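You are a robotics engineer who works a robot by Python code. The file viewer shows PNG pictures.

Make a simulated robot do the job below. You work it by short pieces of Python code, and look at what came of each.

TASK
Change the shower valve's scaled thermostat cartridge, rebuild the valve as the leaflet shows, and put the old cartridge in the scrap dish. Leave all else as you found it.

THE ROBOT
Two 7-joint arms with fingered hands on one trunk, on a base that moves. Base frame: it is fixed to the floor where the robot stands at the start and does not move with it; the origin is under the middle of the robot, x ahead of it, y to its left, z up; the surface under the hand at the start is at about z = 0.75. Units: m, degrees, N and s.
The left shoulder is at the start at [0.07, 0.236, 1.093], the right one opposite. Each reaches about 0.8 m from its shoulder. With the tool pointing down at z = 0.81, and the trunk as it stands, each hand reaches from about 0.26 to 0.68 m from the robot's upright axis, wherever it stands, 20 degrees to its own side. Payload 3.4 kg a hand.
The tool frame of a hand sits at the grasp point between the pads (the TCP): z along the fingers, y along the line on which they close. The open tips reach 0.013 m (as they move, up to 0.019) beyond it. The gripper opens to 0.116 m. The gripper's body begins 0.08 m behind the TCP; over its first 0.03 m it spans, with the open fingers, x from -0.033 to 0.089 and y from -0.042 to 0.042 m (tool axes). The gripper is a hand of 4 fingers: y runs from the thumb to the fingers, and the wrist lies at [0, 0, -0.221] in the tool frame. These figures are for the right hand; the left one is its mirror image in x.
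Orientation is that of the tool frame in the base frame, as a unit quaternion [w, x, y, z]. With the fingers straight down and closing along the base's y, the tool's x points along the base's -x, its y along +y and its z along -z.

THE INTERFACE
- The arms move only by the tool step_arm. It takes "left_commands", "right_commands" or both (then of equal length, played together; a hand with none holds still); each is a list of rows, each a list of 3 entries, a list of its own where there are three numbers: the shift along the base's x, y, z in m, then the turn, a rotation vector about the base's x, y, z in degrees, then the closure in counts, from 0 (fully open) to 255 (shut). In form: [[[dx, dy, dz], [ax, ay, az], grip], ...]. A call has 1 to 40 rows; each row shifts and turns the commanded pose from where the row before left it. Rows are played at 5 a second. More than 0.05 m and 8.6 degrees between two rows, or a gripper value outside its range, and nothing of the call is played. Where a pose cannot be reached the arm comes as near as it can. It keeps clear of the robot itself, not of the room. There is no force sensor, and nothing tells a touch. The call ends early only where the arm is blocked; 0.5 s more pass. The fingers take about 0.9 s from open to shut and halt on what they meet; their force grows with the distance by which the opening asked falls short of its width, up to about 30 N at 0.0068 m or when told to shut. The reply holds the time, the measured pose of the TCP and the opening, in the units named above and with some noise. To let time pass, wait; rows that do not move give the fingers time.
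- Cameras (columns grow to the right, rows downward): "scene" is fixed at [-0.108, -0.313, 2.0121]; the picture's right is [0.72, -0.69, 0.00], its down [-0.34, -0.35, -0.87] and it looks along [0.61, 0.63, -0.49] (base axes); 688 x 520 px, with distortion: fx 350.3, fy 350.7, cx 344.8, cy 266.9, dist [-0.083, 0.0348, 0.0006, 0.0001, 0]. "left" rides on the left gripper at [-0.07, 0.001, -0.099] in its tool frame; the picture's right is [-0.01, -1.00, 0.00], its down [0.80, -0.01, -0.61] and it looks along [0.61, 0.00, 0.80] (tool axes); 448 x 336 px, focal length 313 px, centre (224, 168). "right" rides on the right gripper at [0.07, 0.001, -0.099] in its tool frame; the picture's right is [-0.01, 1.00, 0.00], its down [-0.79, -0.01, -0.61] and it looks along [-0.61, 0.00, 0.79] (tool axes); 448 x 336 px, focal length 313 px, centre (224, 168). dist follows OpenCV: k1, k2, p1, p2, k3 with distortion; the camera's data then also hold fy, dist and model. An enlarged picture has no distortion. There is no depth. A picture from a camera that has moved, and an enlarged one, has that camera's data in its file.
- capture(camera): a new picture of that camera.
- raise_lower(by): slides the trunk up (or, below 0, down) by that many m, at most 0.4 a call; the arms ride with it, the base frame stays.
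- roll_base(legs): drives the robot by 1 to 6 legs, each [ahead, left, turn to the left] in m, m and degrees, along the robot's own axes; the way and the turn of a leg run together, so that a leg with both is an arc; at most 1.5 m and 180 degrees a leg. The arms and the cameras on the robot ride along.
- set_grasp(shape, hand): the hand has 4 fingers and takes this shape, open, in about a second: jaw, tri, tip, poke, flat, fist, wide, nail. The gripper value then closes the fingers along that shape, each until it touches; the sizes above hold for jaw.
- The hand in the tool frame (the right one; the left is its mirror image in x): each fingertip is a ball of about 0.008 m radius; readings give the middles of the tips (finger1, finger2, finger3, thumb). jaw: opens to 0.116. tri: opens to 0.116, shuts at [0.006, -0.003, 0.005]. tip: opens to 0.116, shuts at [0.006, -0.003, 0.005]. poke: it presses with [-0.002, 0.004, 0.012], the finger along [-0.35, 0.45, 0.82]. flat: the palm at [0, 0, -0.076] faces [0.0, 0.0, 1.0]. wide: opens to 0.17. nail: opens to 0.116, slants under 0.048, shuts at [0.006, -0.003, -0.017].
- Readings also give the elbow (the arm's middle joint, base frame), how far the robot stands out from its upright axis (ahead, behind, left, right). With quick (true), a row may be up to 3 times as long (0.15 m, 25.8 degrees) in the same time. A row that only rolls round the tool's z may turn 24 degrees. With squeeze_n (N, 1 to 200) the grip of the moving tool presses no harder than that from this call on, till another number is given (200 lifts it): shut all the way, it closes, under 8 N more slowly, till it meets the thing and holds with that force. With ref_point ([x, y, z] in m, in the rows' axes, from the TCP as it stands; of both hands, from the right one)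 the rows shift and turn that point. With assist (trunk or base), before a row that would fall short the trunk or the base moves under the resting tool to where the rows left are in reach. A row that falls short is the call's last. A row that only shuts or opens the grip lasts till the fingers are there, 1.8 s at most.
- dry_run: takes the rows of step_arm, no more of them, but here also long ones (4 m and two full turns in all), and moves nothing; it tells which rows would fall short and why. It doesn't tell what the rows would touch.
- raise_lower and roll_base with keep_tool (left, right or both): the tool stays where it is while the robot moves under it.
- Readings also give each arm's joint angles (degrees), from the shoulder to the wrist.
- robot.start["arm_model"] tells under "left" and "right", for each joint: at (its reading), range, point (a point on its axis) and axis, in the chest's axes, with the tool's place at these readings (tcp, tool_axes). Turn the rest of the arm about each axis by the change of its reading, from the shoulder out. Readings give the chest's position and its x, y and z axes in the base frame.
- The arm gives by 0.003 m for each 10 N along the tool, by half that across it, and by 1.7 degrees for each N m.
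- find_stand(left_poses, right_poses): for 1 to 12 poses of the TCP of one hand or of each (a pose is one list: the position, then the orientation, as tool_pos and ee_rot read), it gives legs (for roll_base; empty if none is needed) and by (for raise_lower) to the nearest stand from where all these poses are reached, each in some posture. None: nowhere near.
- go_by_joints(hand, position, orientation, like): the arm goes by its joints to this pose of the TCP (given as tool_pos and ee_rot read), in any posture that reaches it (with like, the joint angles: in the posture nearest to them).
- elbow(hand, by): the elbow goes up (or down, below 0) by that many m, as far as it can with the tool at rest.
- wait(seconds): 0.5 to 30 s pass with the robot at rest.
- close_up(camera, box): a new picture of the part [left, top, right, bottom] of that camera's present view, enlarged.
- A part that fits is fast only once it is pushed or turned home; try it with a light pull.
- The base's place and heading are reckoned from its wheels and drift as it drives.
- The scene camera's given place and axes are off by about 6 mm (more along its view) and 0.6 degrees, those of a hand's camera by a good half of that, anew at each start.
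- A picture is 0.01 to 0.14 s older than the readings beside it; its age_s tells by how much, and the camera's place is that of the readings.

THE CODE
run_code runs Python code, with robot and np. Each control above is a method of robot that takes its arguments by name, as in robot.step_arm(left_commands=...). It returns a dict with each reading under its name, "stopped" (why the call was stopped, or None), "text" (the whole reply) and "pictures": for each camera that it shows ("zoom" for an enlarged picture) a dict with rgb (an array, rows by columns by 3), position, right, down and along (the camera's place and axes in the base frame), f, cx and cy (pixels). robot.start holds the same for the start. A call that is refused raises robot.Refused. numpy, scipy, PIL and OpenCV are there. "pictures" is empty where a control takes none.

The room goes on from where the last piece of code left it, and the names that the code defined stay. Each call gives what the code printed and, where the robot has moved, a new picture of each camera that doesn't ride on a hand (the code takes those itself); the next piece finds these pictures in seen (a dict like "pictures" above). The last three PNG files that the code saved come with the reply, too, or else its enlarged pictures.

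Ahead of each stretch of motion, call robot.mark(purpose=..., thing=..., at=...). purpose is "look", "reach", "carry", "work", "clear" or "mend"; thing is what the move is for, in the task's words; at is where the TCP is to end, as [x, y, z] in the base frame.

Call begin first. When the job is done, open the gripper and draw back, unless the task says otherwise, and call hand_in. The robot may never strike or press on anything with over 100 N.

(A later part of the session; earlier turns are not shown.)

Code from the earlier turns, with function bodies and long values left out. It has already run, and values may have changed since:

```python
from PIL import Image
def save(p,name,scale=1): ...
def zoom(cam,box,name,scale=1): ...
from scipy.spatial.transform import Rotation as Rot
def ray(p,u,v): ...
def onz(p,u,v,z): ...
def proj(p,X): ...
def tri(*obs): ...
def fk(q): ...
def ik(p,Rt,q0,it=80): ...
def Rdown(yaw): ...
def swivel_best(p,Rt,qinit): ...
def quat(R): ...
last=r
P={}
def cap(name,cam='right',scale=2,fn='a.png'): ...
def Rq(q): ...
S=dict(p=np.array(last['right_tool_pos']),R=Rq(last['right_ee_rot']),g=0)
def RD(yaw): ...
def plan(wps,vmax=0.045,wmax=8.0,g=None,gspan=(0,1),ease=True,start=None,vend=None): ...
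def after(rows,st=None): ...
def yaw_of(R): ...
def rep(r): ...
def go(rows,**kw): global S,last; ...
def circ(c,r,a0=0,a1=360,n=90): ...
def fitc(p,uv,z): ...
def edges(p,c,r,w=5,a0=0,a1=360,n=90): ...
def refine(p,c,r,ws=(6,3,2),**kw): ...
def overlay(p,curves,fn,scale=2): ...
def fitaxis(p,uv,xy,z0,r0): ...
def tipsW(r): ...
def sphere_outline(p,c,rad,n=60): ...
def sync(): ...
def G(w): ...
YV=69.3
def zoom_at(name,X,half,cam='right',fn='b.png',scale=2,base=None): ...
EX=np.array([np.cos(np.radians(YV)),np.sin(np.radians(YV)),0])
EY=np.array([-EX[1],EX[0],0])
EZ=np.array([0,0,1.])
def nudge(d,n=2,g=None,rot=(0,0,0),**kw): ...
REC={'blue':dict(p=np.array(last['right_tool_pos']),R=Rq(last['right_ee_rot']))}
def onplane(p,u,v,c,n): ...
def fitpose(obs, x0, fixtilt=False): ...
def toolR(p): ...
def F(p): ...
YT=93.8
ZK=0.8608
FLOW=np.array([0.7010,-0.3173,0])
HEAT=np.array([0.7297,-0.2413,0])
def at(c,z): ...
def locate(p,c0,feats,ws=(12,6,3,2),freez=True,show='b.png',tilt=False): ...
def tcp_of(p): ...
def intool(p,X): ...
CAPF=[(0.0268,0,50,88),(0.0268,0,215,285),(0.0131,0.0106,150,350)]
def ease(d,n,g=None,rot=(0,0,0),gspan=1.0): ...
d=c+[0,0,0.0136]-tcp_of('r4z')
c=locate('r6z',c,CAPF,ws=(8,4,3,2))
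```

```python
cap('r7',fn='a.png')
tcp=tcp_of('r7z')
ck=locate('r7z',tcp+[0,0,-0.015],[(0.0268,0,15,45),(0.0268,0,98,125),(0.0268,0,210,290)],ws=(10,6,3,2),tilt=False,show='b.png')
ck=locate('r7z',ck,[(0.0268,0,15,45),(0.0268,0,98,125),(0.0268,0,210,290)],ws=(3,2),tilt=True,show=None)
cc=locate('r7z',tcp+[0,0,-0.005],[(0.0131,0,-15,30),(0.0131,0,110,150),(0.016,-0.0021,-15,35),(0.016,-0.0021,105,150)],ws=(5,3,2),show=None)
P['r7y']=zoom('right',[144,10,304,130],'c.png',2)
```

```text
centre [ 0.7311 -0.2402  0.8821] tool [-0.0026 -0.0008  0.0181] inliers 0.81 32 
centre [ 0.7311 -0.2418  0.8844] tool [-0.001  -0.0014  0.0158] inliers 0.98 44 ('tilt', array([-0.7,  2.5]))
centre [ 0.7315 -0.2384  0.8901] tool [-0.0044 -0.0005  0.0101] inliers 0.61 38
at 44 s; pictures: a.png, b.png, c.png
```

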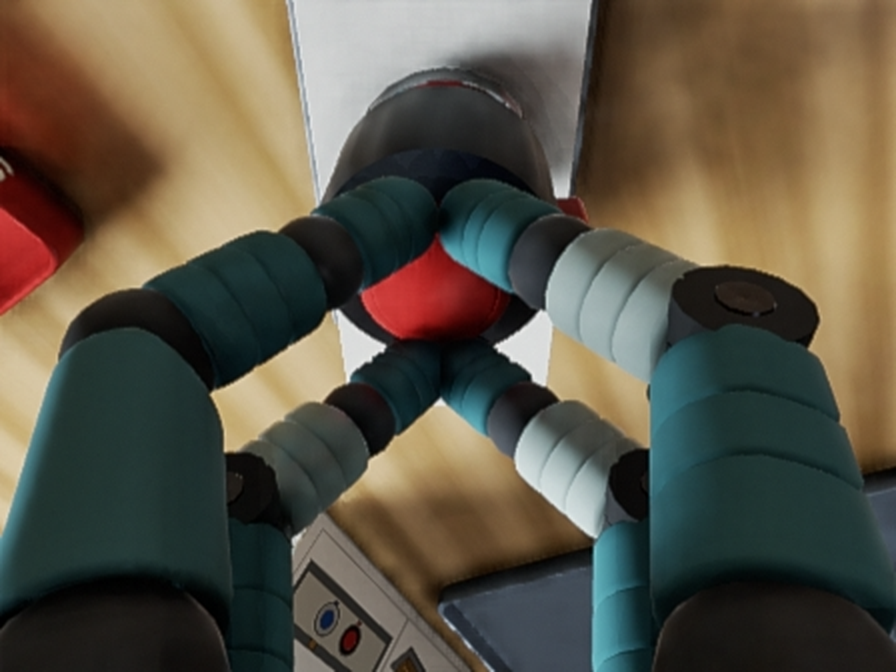

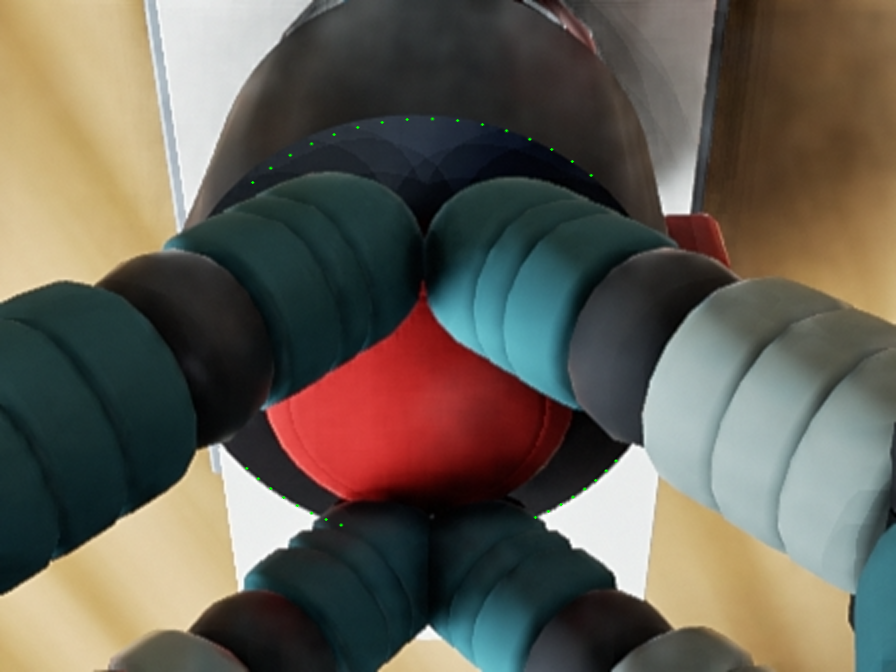

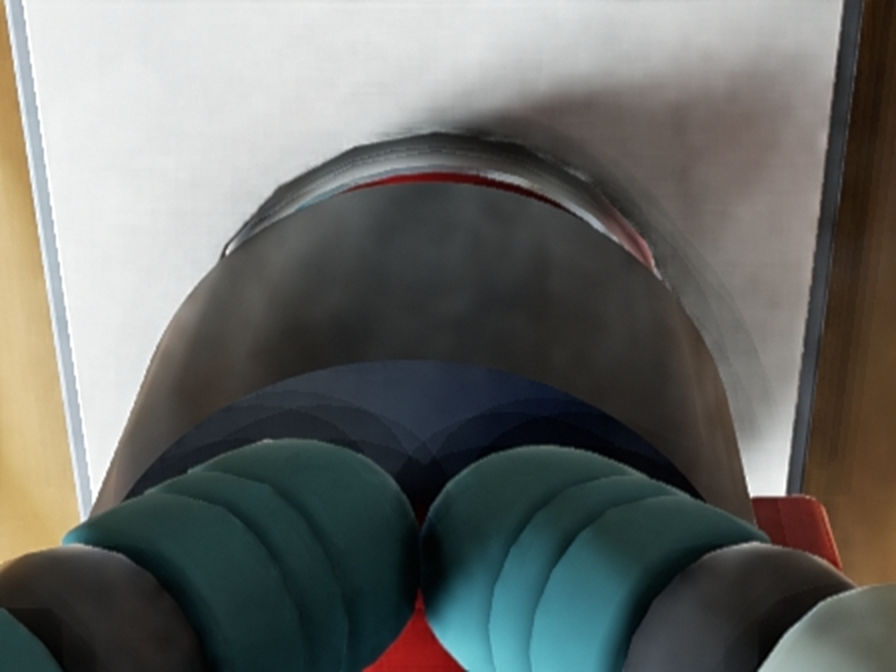

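```python
P['r7x']=zoom('right',[154,110,284,208],None or 'x.png',2)
ck=locate('r7z',np.array([0.7311,-0.2418,0.8844]),[(0.0268,0,15,45),(0.0268,0,98,125),(0.0268,0,210,290)],ws=(3,2),tilt=True,show=None)
Rk=Rot.from_rotvec(np.radians([-0.7,2.5,0]))
cur=[ck+Rk.apply(circ([0,0,dz],r,0,360,60)) for r,dz in [(0.0268,0),(0.0131,0.0106),(0.0161,0.0085)]]
overlay(F('r7x'),cur,'a.png',3)
c6=locate('r6z',at(HEAT,ZK),CAPF,ws=(12,8,4,3,2),show=None)
overlay(F('r6z'),[circ(c6+[0,0,dz],r,0,360,60) for r,dz in [(0.0268,0),(0.0131,0.0106),(0.0161,0.0085)]],'b.png',3)
```

```text
centre [ 0.7312 -0.2422  0.8854] tool [-0.0007 -0.0016  0.0148] inliers 0.97 36 ('tilt', array([-1. ,  0.8]))
centre [ 0.7279 -0.2427  0.8605] tool [ 0.0008 -0.0005  0.0128] inliers 0.93 89
at 44 s; pictures: x.png, a.png, b.png
```

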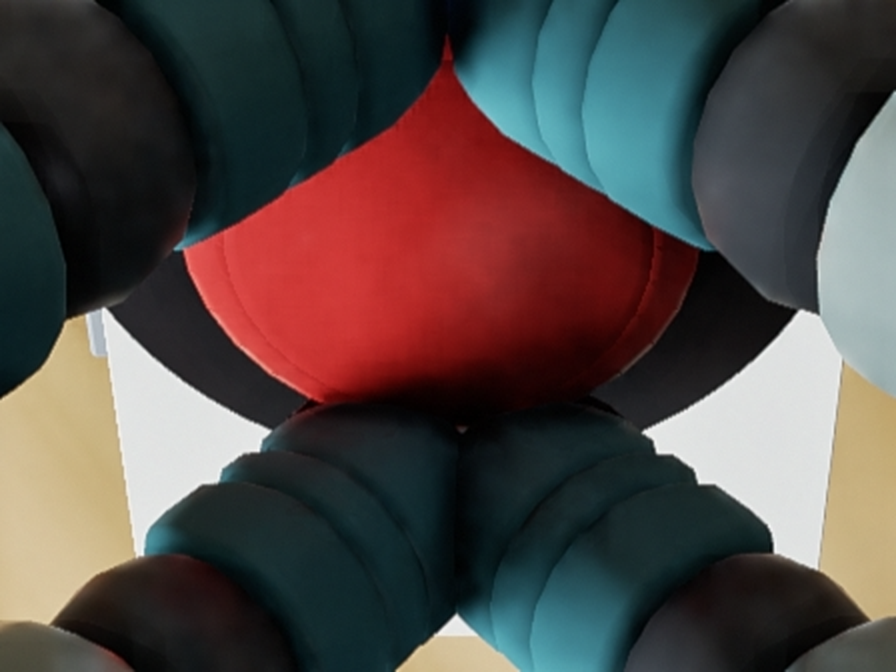

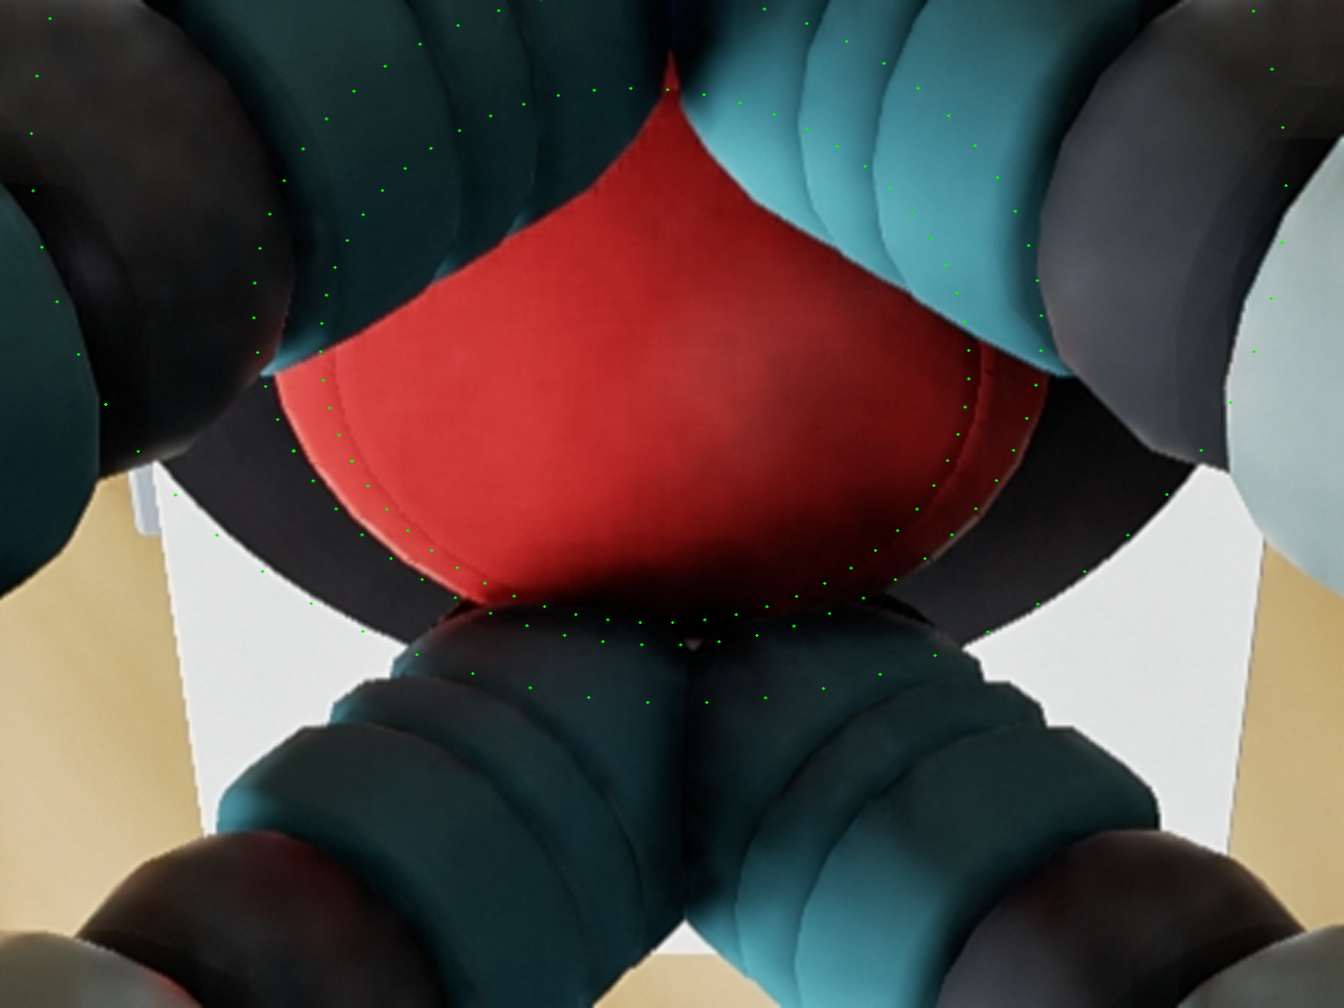

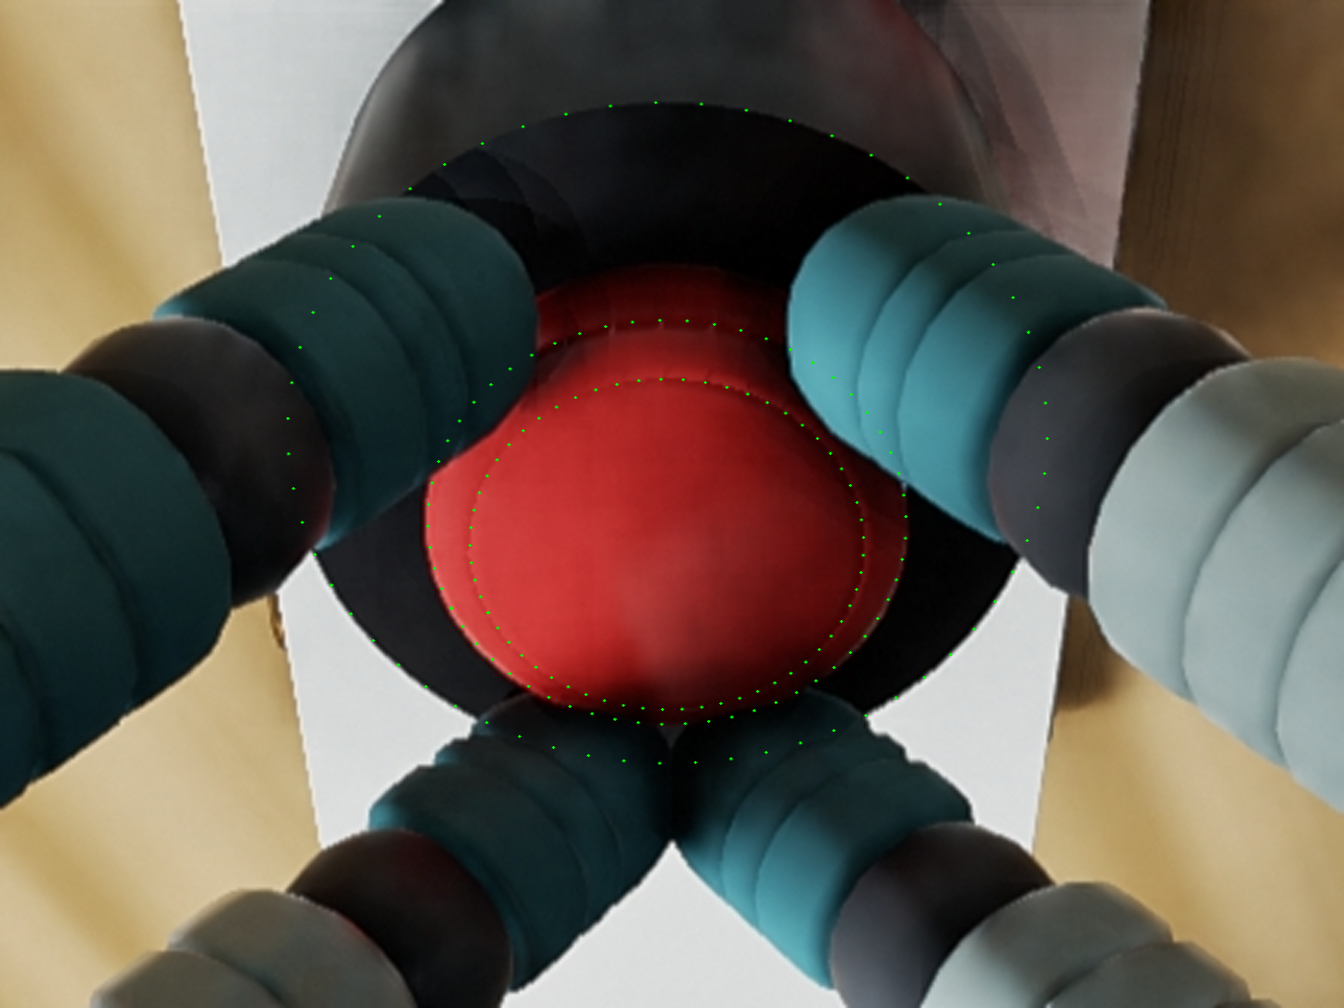

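```python
robot.mark(purpose='work',thing='black knob with its red cap',at=list(at(HEAT,0.918)))
sync()
go(ease([-0.001,0,0.017],4))
z=zoom_at('r8z',tcp_of('r7z')+[0,0,0.002],110,fn=None)
ck=locate('r8z',tcp_of('r8z')+toolR(P['r8z'])@[-0.0007,-0.0016,0.0148],[(0.0268,0,15,45),(0.0268,0,98,125),(0.0268,0,210,290)],ws=(6,3,2),tilt=True,show='b.png')
cap('r8',fn='a.png')
```

```text
t 45.2 stopped None pos [ 0.7292 -0.2425  0.9166] cmd [ 0.7306 -0.2425  0.9178] err mm [-1.4  0.  -1.2] yaw 69.3 rot err [-0.04  0.25  0.02] w 0.0083 
  q [80.1, 131.6, -81.3, 87.8, -83.4, 91.6, 28.8] elbow [0.4247, -0.2585, 1.1284] chest [0.1198, 0.097, 1.0968] 
  tips [[0.0182, 0.0069, 0.002], [-0.0189, 0.0038, 0.0032], [-0.0186, -0.0053, 0.0043], [0.0183, -0.008, 0.002]]
centre [ 0.7299 -0.241   0.9   ] tool [-0.001  -0.0014  0.0158] inliers 0.95 43 ('tilt', array([-1. ,  2.3]))
at 45 s; pictures: scene, b.png, a.png
```

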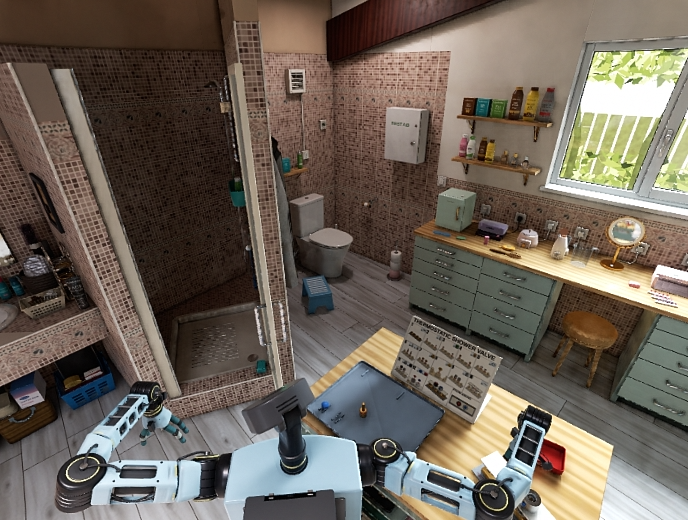

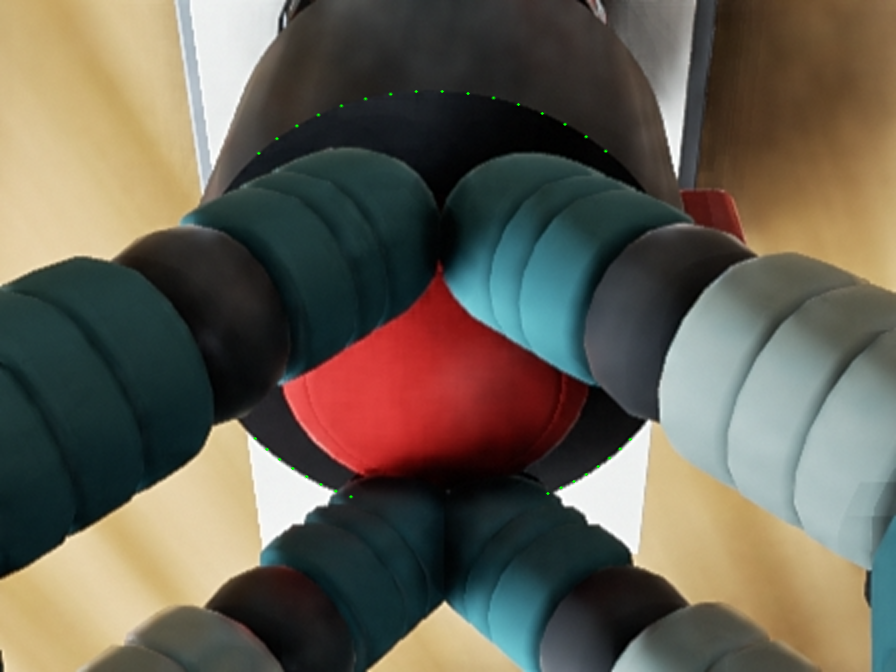

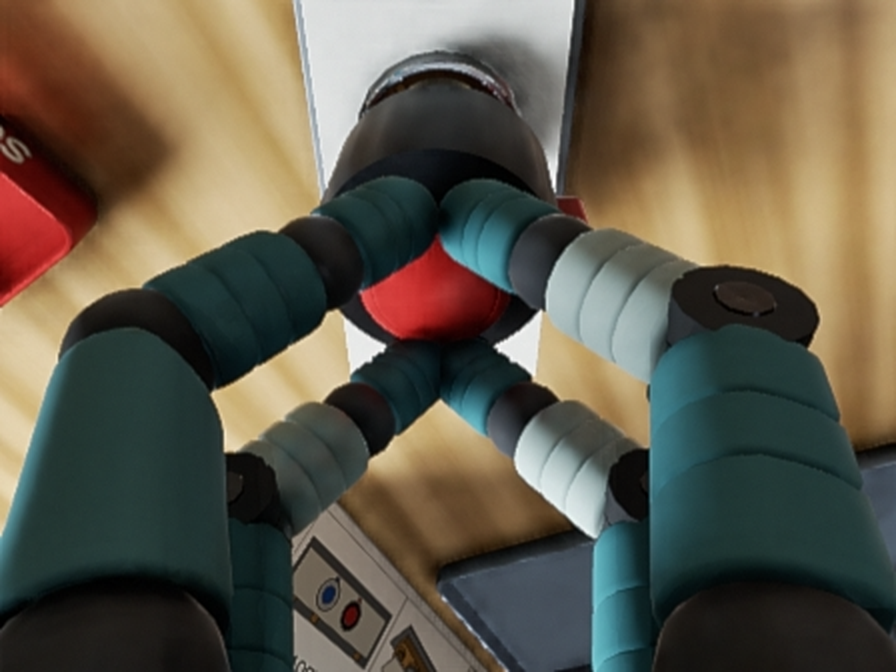

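```python
S5=np.array([0.585,0.215,0]); S4=np.array([0.685,0.215,0]); S2=np.array([0.70,0.125,0]); S3=np.array([0.605,0.12,0]); S1=np.array([0.795,0.135,0])
robot.mark(purpose='carry',thing='black knob with its red cap',at=list(at(S5,0.805)))
sync()
rows=plan([(at(HEAT,0.925)+0.03*EX,RD(70)),([0.69,-0.02,0.905],RD(80)),(at(S5,0.85)+[0.01,-0.02,0],RD(92)),(at(S5,0.818),RD(YT))],vmax=0.036)
rows+=[[[0,0,d],[0,0,0],255] for d in (-0.006,-0.004,-0.003)]
go(rows)
z=zoom_at('k1z',at(S5,0.79),110,fn=None)
ck=locate('k1z',tcp_of('k1z')+toolR(P['k1z'])@[-0.0007,-0.0016,0.0148],[(0.0268,0,40,70),(0.0268,0,123,150),(0.0268,0,235,315)],ws=(6,3,2),tilt=True,show='b.png')
zoom_at('k1s',at(S5,0.78)+[0.012,0.01,0],24,cam='scene',fn='c.png',scale=1.4)
```

```text
t 49.6 stopped None pos [0.5841 0.2168 0.8071] cmd [0.585 0.215 0.805] err mm [-0.9  1.8  2.1] yaw 93.7 rot err [ 0.01 -0.16 -0.07] w 0.0084 
  q [66.2, 76.0, -77.3, 124.2, -100.7, 84.5, 95.7] elbow [0.6052, -0.0892, 1.0641] chest [0.1209, 0.0993, 1.0942] 
  tips [[0.0194, 0.0064, 0.0015], [-0.0189, 0.0038, 0.0032], [-0.0186, -0.0053, 0.0043], [0.0205, -0.0075, 0.0007]]
centre [0.5845 0.2178 0.7909] tool [-0.0011 -0.0017  0.0157] inliers 0.92 39 ('tilt', array([-1.9,  0.4]))
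at 50 s; pictures: scene, b.png, c.png
```

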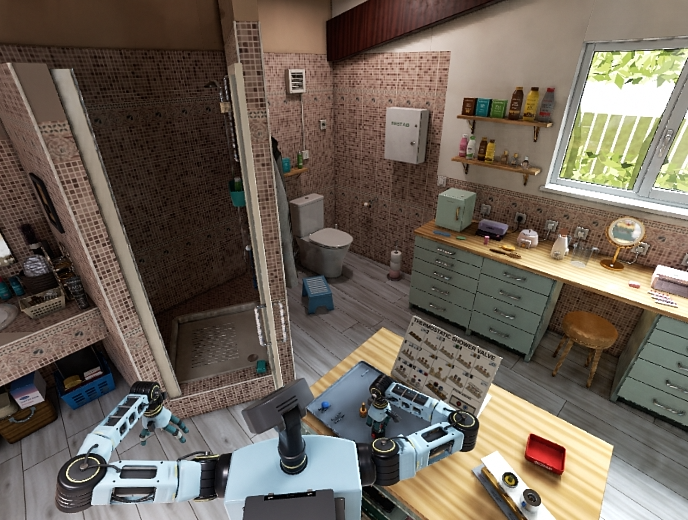

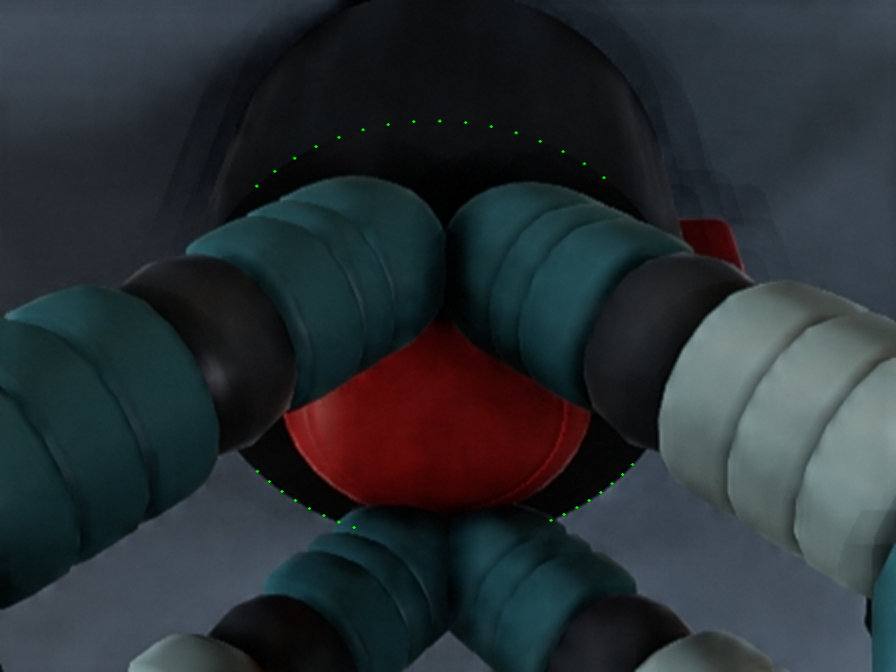

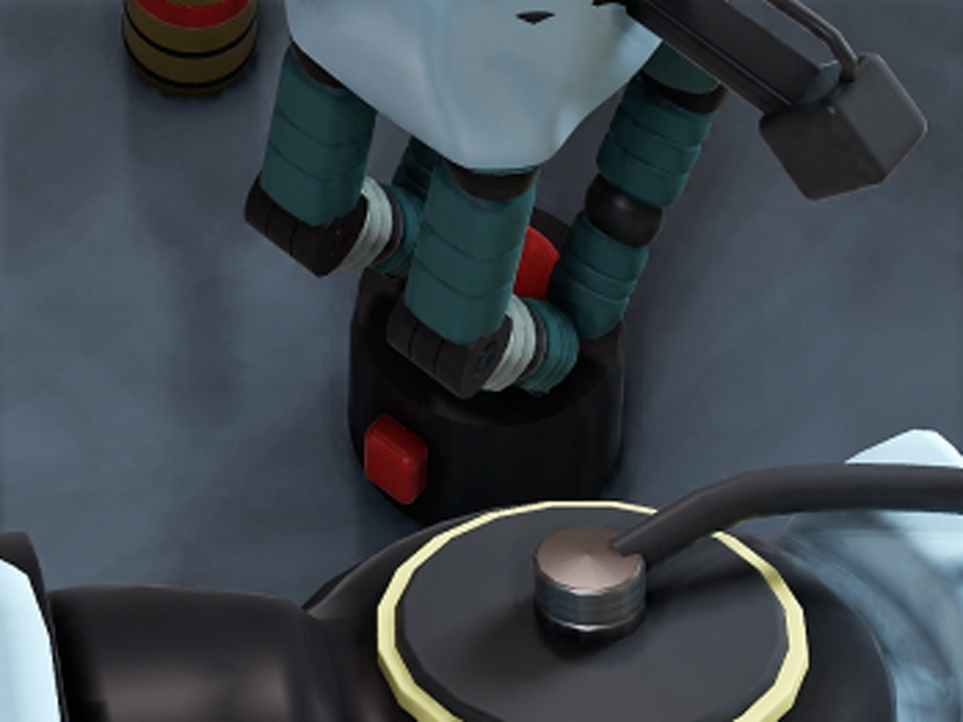

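```python
zoom('scene',[478,455,558,515],'c.png',1.6); 
P['v_noknob']=zoom('scene',[478,455,558,515],'c.png',1.6)
REC['black_rest']=ck.copy()
robot.mark(purpose='clear',thing='black knob',at=list(at(S5,0.84)))
go([[[0,0,0],[0,0,0],G(0.035)]])
robot.mark(purpose='reach',thing='chrome knob',at=list(at(FLOW,0.852)))
go(plan([(at(S5,0.84),RD(YT)),([0.68,0.0,0.90],RD(80)),(at(FLOW,0.905)+0.05*EX,RD(70)),(at(FLOW,0.888),RD(YV))],g=G(0.066),gspan=(0.2,0.7)))
cap('c1',fn='a.png')
z=zoom_at('c1z',at(FLOW,0.86),110,fn=None)
c=locate('c1z',at(FLOW,ZK),[(0.0268,0,0,359)],ws=(12,8,4,2))
for f in ('a.png','b.png','c.png'): Image.open(f).save(f)
```

```text
t 51.2 stopped None pos [0.5832 0.2163 0.8053] cmd [0.585 0.215 0.805] err mm [-1.8  1.3  0.3] yaw 93.7 rot err [ 0.01 -0.16 -0.07] w 0.0338 
  q [66.1, 76.0, -77.4, 124.2, -100.8, 84.4, 95.7] elbow [0.6043, -0.0877, 1.0605] chest [0.1211, 0.0995, 1.0941] 
  tips [[0.019, 0.0254, 0.0046], [-0.0199, 0.0244, 0.0054], [-0.0188, -0.0254, 0.0049], [0.0193, -0.0252, 0.0053]]
t 55.8 stopped None pos [ 0.7032 -0.3158  0.8898] cmd [ 0.701  -0.3173  0.888 ] err mm [2.2 1.5 1.8] yaw 69.5 rot err [-0.07  0.09  0.18] w 0.0657 
  q [81.9, 136.3, -87.6, 80.3, -83.7, 87.9, 16.0] elbow [0.4031, -0.2645, 1.1202] chest [0.1204, 0.0969, 1.0928] 
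  tips [[0.0191, 0.0415, 0.0052], [-0.0187, 0.0413, 0.0052], [-0.0193, -0.0405, 0.0056], [0.0193, -0.0406, 0.0055]]
centre [ 0.7005 -0.3164  0.8612] tool [0.0008 0.0005 0.0285] inliers 0.95 119
at 56 s; pictures: scene, a.png, b.png, c.png
```

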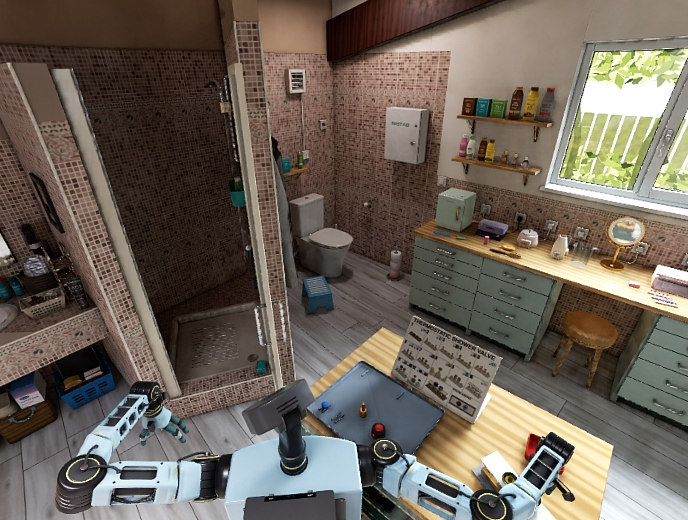

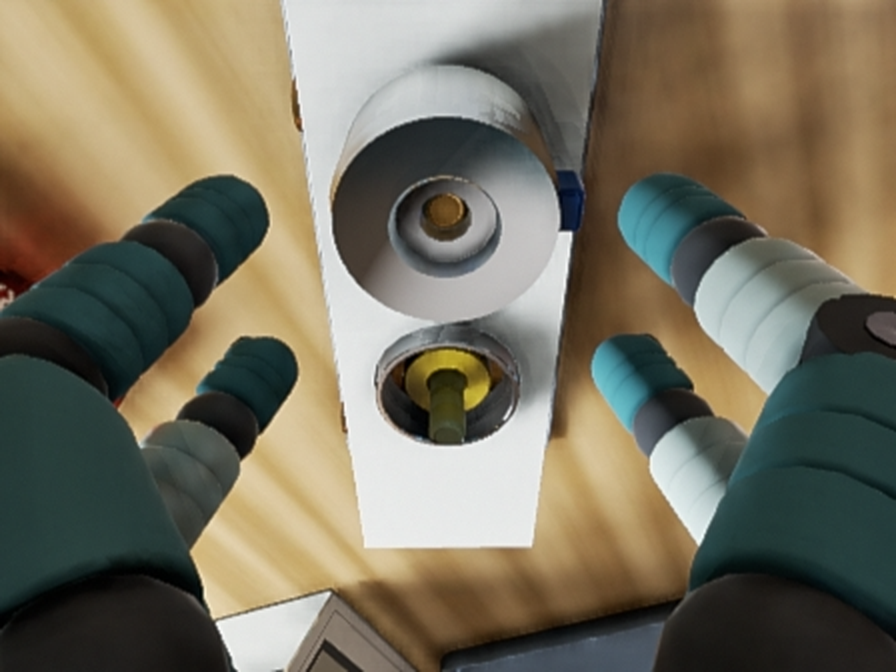

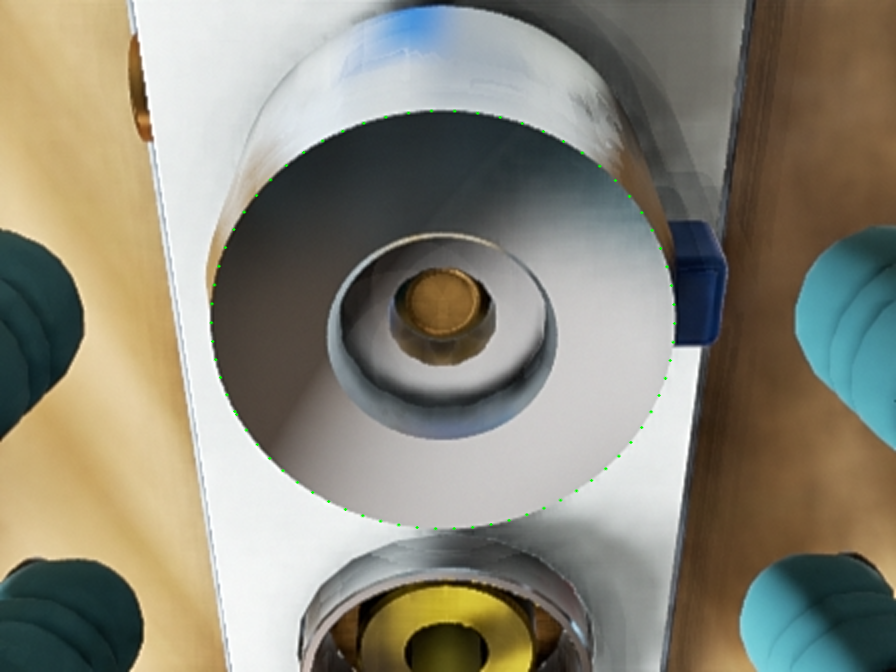

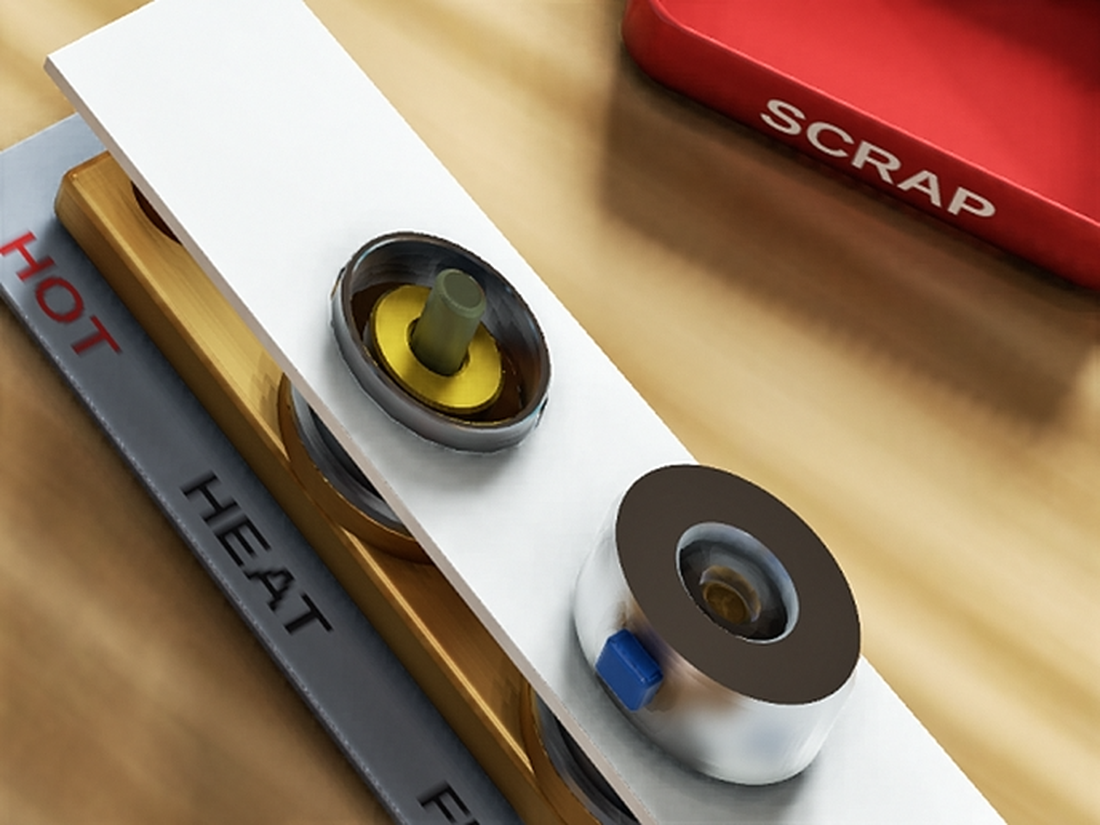

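```python
zoom_at('c1h',at(HEAT,0.83),56,fn='a.png')
zoom_at('c1f',at(FLOW,0.853),45,fn='c.png')
cK=c.copy()
d=c+[0,0,-0.009]-tcp_of('c1z'); print(d)
sync()
go(ease(d,5)+[[[0,0,0],[0,0,0],255]],squeeze_n=20)
z=zoom_at('c2z',at(FLOW,0.86),130,fn=None)
c=locate('c2z',cK,[(0.0268,0,40,100),(0.0268,0,220,280),(0.0132,0,0,359)],ws=(10,6,4,2))
for f in ('a.png','b.png','c.png'): Image.open(f).save(f)
```

```text
[-0.0008 -0.0006 -0.0375]
t 58.7 stopped None pos [ 0.7016 -0.3172  0.8497] cmd [ 0.7024 -0.3164  0.8523] err mm [-0.8 -0.8 -2.6] yaw 69.6 rot err [0.03 0.16 0.34] w 0.0393 
  q [84.1, 136.0, -94.3, 80.3, -84.3, 82.5, 15.6] elbow [0.4044, -0.2641, 1.1088] chest [0.1202, 0.0972, 1.0938] 
  tips [[0.0183, 0.0274, 0.0041], [-0.0191, 0.0262, 0.0042], [-0.0191, -0.0269, 0.0036], [0.0202, -0.0269, 0.0041]]
centre [ 0.7007 -0.3171  0.861 ] tool [-0.0014 -0.0001 -0.0117] inliers 0.75 143
at 59 s; pictures: scene, a.png, b.png, c.png
```

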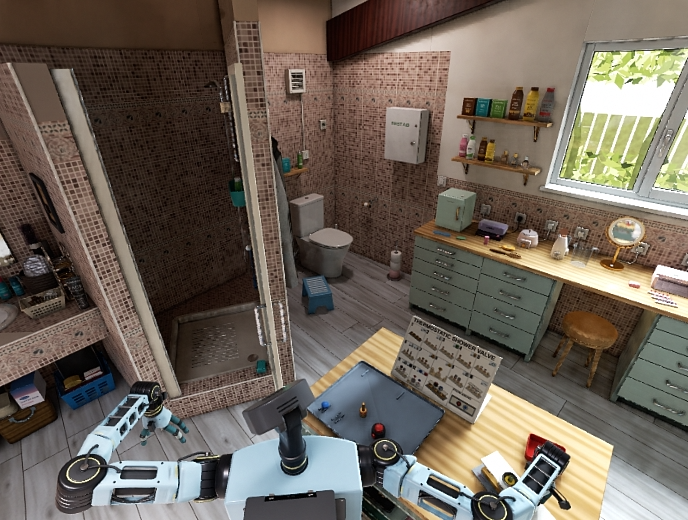

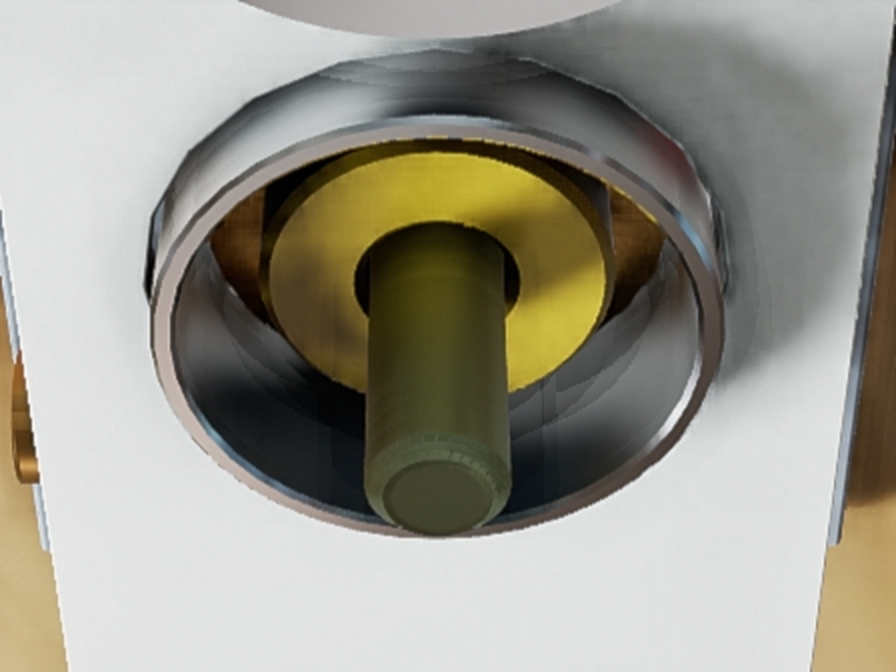

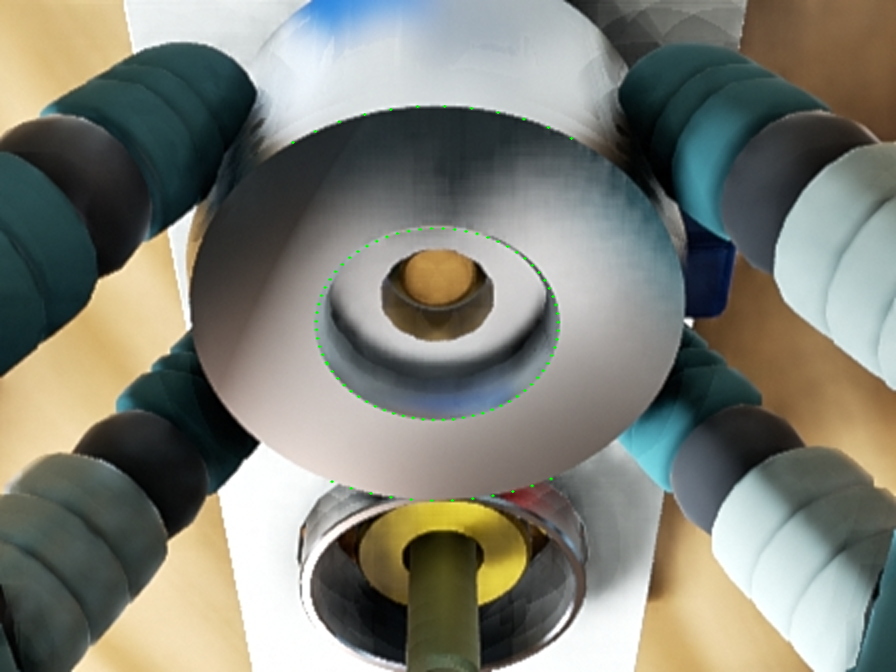

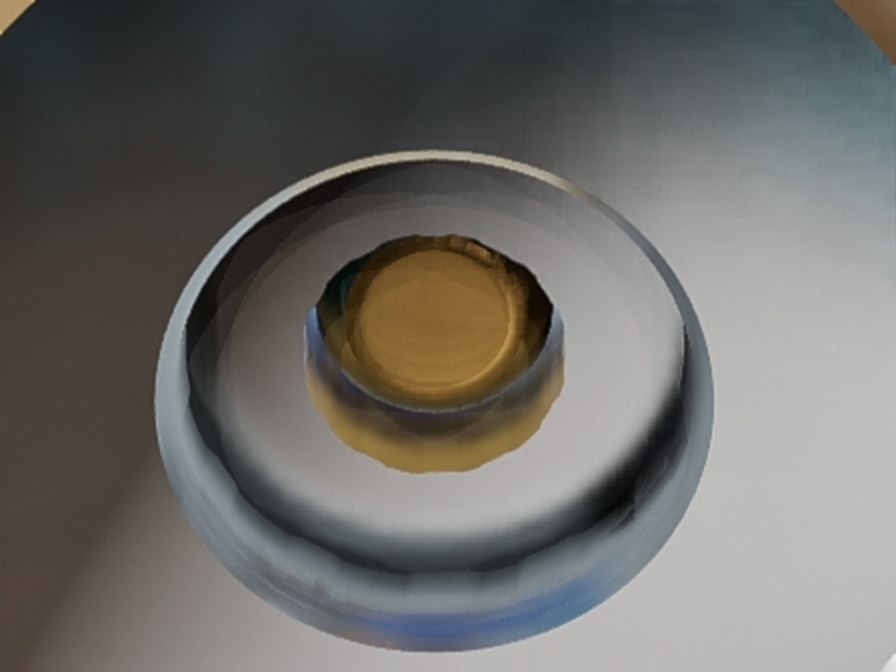

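```python
REC['chrome']=dict(tcp=tcp_of('c2z'),c=c.copy(),read=np.array(last['right_tool_pos']))
robot.mark(purpose='work',thing='chrome knob',at=list(at(FLOW,0.895)))
sync()
go([[[0,0,d],[0,0,0],255] for d in (0.002,0.003,0.005,0.008,0.01,0.01,0.006)])
tc=np.array(last['right_tool_pos'])
z=zoom_at('c3z',tc+[0,0,0.011],130,fn=None)
KF=[(0.0268,0,40,100),(0.0268,0,220,280),(0.0132,0,0,359)]
c=locate('c3z',tcp_of('c3z')+toolR(z)@[-0.001,0,-0.0115],KF,ws=(10,6,4,2),tilt=True)
cap('c3',fn='a.png')
```

```text
t 60.8 stopped None pos [ 0.6999 -0.3176  0.8961] cmd [ 0.7016 -0.3172  0.8937] err mm [-1.7 -0.4  2.4] yaw 69.5 rot err [0.03 0.16 0.18] w 0.0356 
  q [80.7, 136.7, -86.3, 80.3, -82.9, 88.7, 15.7] elbow [0.4027, -0.2636, 1.1206] chest [0.1209, 0.0981, 1.0909] 
  tips [[0.0194, 0.0243, 0.0045], [-0.0189, 0.0246, 0.0048], [-0.0185, -0.0237, 0.0042], [0.0191, -0.0239, 0.004]]
centre [ 0.6997 -0.3165  0.9074] tool [-0.001   0.0003 -0.0121] inliers 0.9 157 ('tilt', array([-0.8, -0.2]))
at 61 s; pictures: scene, b.png, a.png
```

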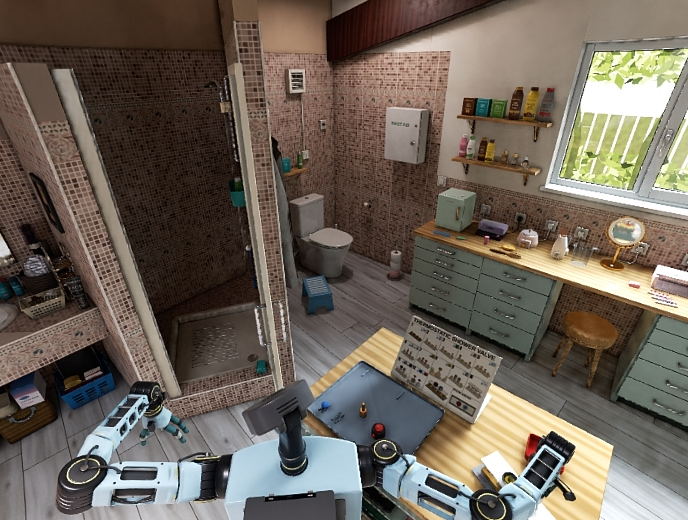

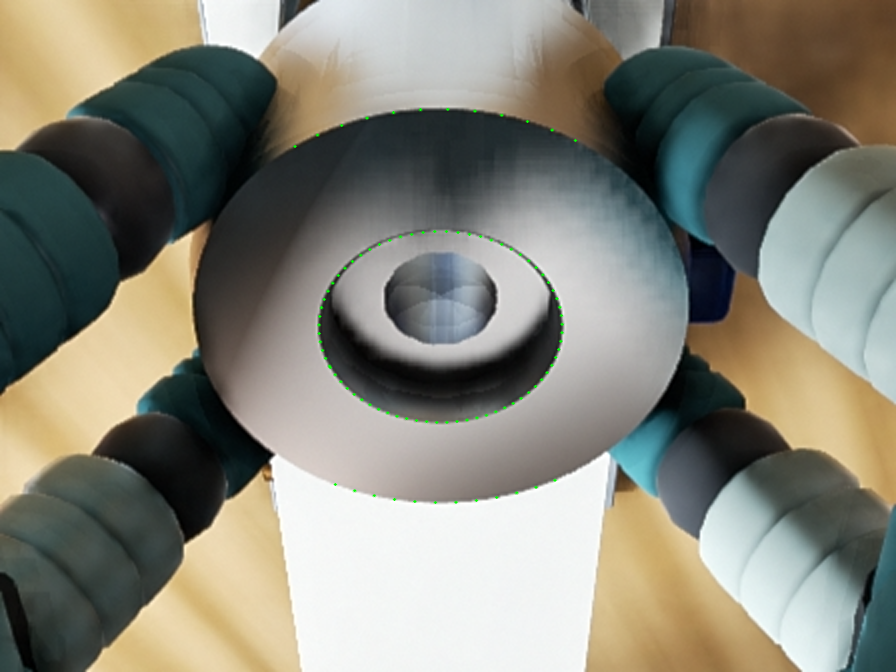

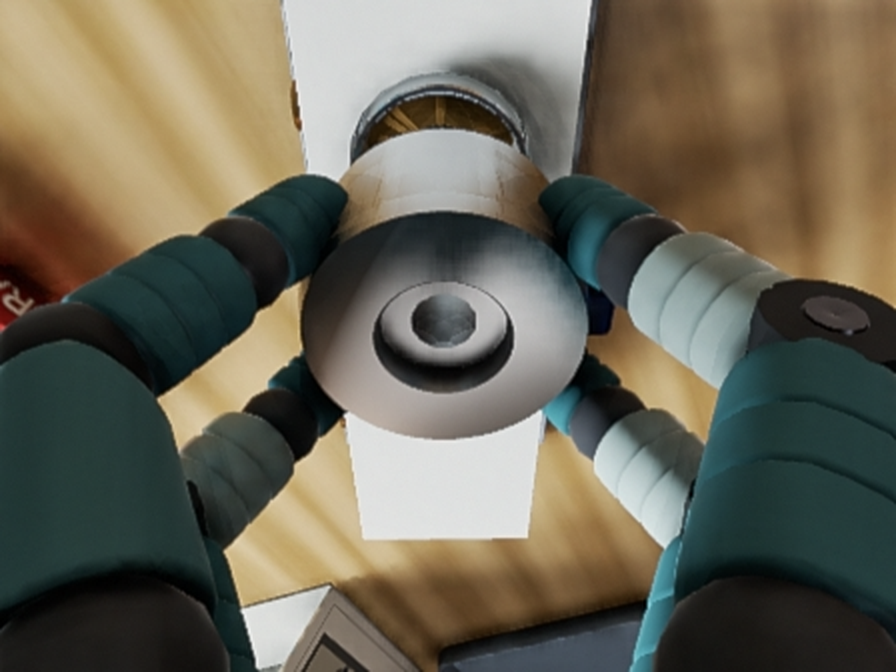

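```python
robot.mark(purpose='carry',thing='chrome knob',at=list(at(S4,0.778)))
sync()
rows=plan([(at(FLOW,0.90)+0.05*EX,RD(70)),([0.715,-0.02,0.885],RD(80)),(at(S4,0.825)+[0.003,-0.02,0],RD(92)),(at(S4,0.790),RD(YT))],vmax=0.045)
rows+=[[[0,0,d],[0,0,0],255] for d in (-0.006,-0.004,-0.003)]
go(rows)
z=zoom_at('k2z',at(S4,0.79),130,fn=None)
KFT=[(0.0268,0,64,124),(0.0268,0,244,304),(0.0132,0,0,359)]
ck=locate('k2z',tcp_of('k2z')+toolR(z)@[-0.001,0,-0.012],KFT,ws=(8,4,2),tilt=True)
P['v_plate']=zoom('scene',[468,445,568,520],'c.png',1.6)
```

```text
t 64.9 stopped None pos [0.6842 0.2165 0.7792] cmd [0.685 0.215 0.777] err mm [-0.8  1.5  2.2] yaw 93.8 rot err [0.16 0.01 0.01] w 0.036 
  q [68.7, 73.1, -81.9, 102.3, -98.6, 79.2, 77.0] elbow [0.6083, -0.0753, 1.0625] chest [0.1204, 0.0987, 1.0961] 
  tips [[0.0194, 0.0243, 0.0045], [-0.0189, 0.0246, 0.0048], [-0.0185, -0.0237, 0.0042], [0.0191, -0.0239, 0.004]]
centre [0.6826 0.2173 0.791 ] tool [-0.0007 -0.0002 -0.0129] inliers 0.91 148 ('tilt', array([-1. , -0.2]))
at 65 s; pictures: scene, b.png, c.png
```

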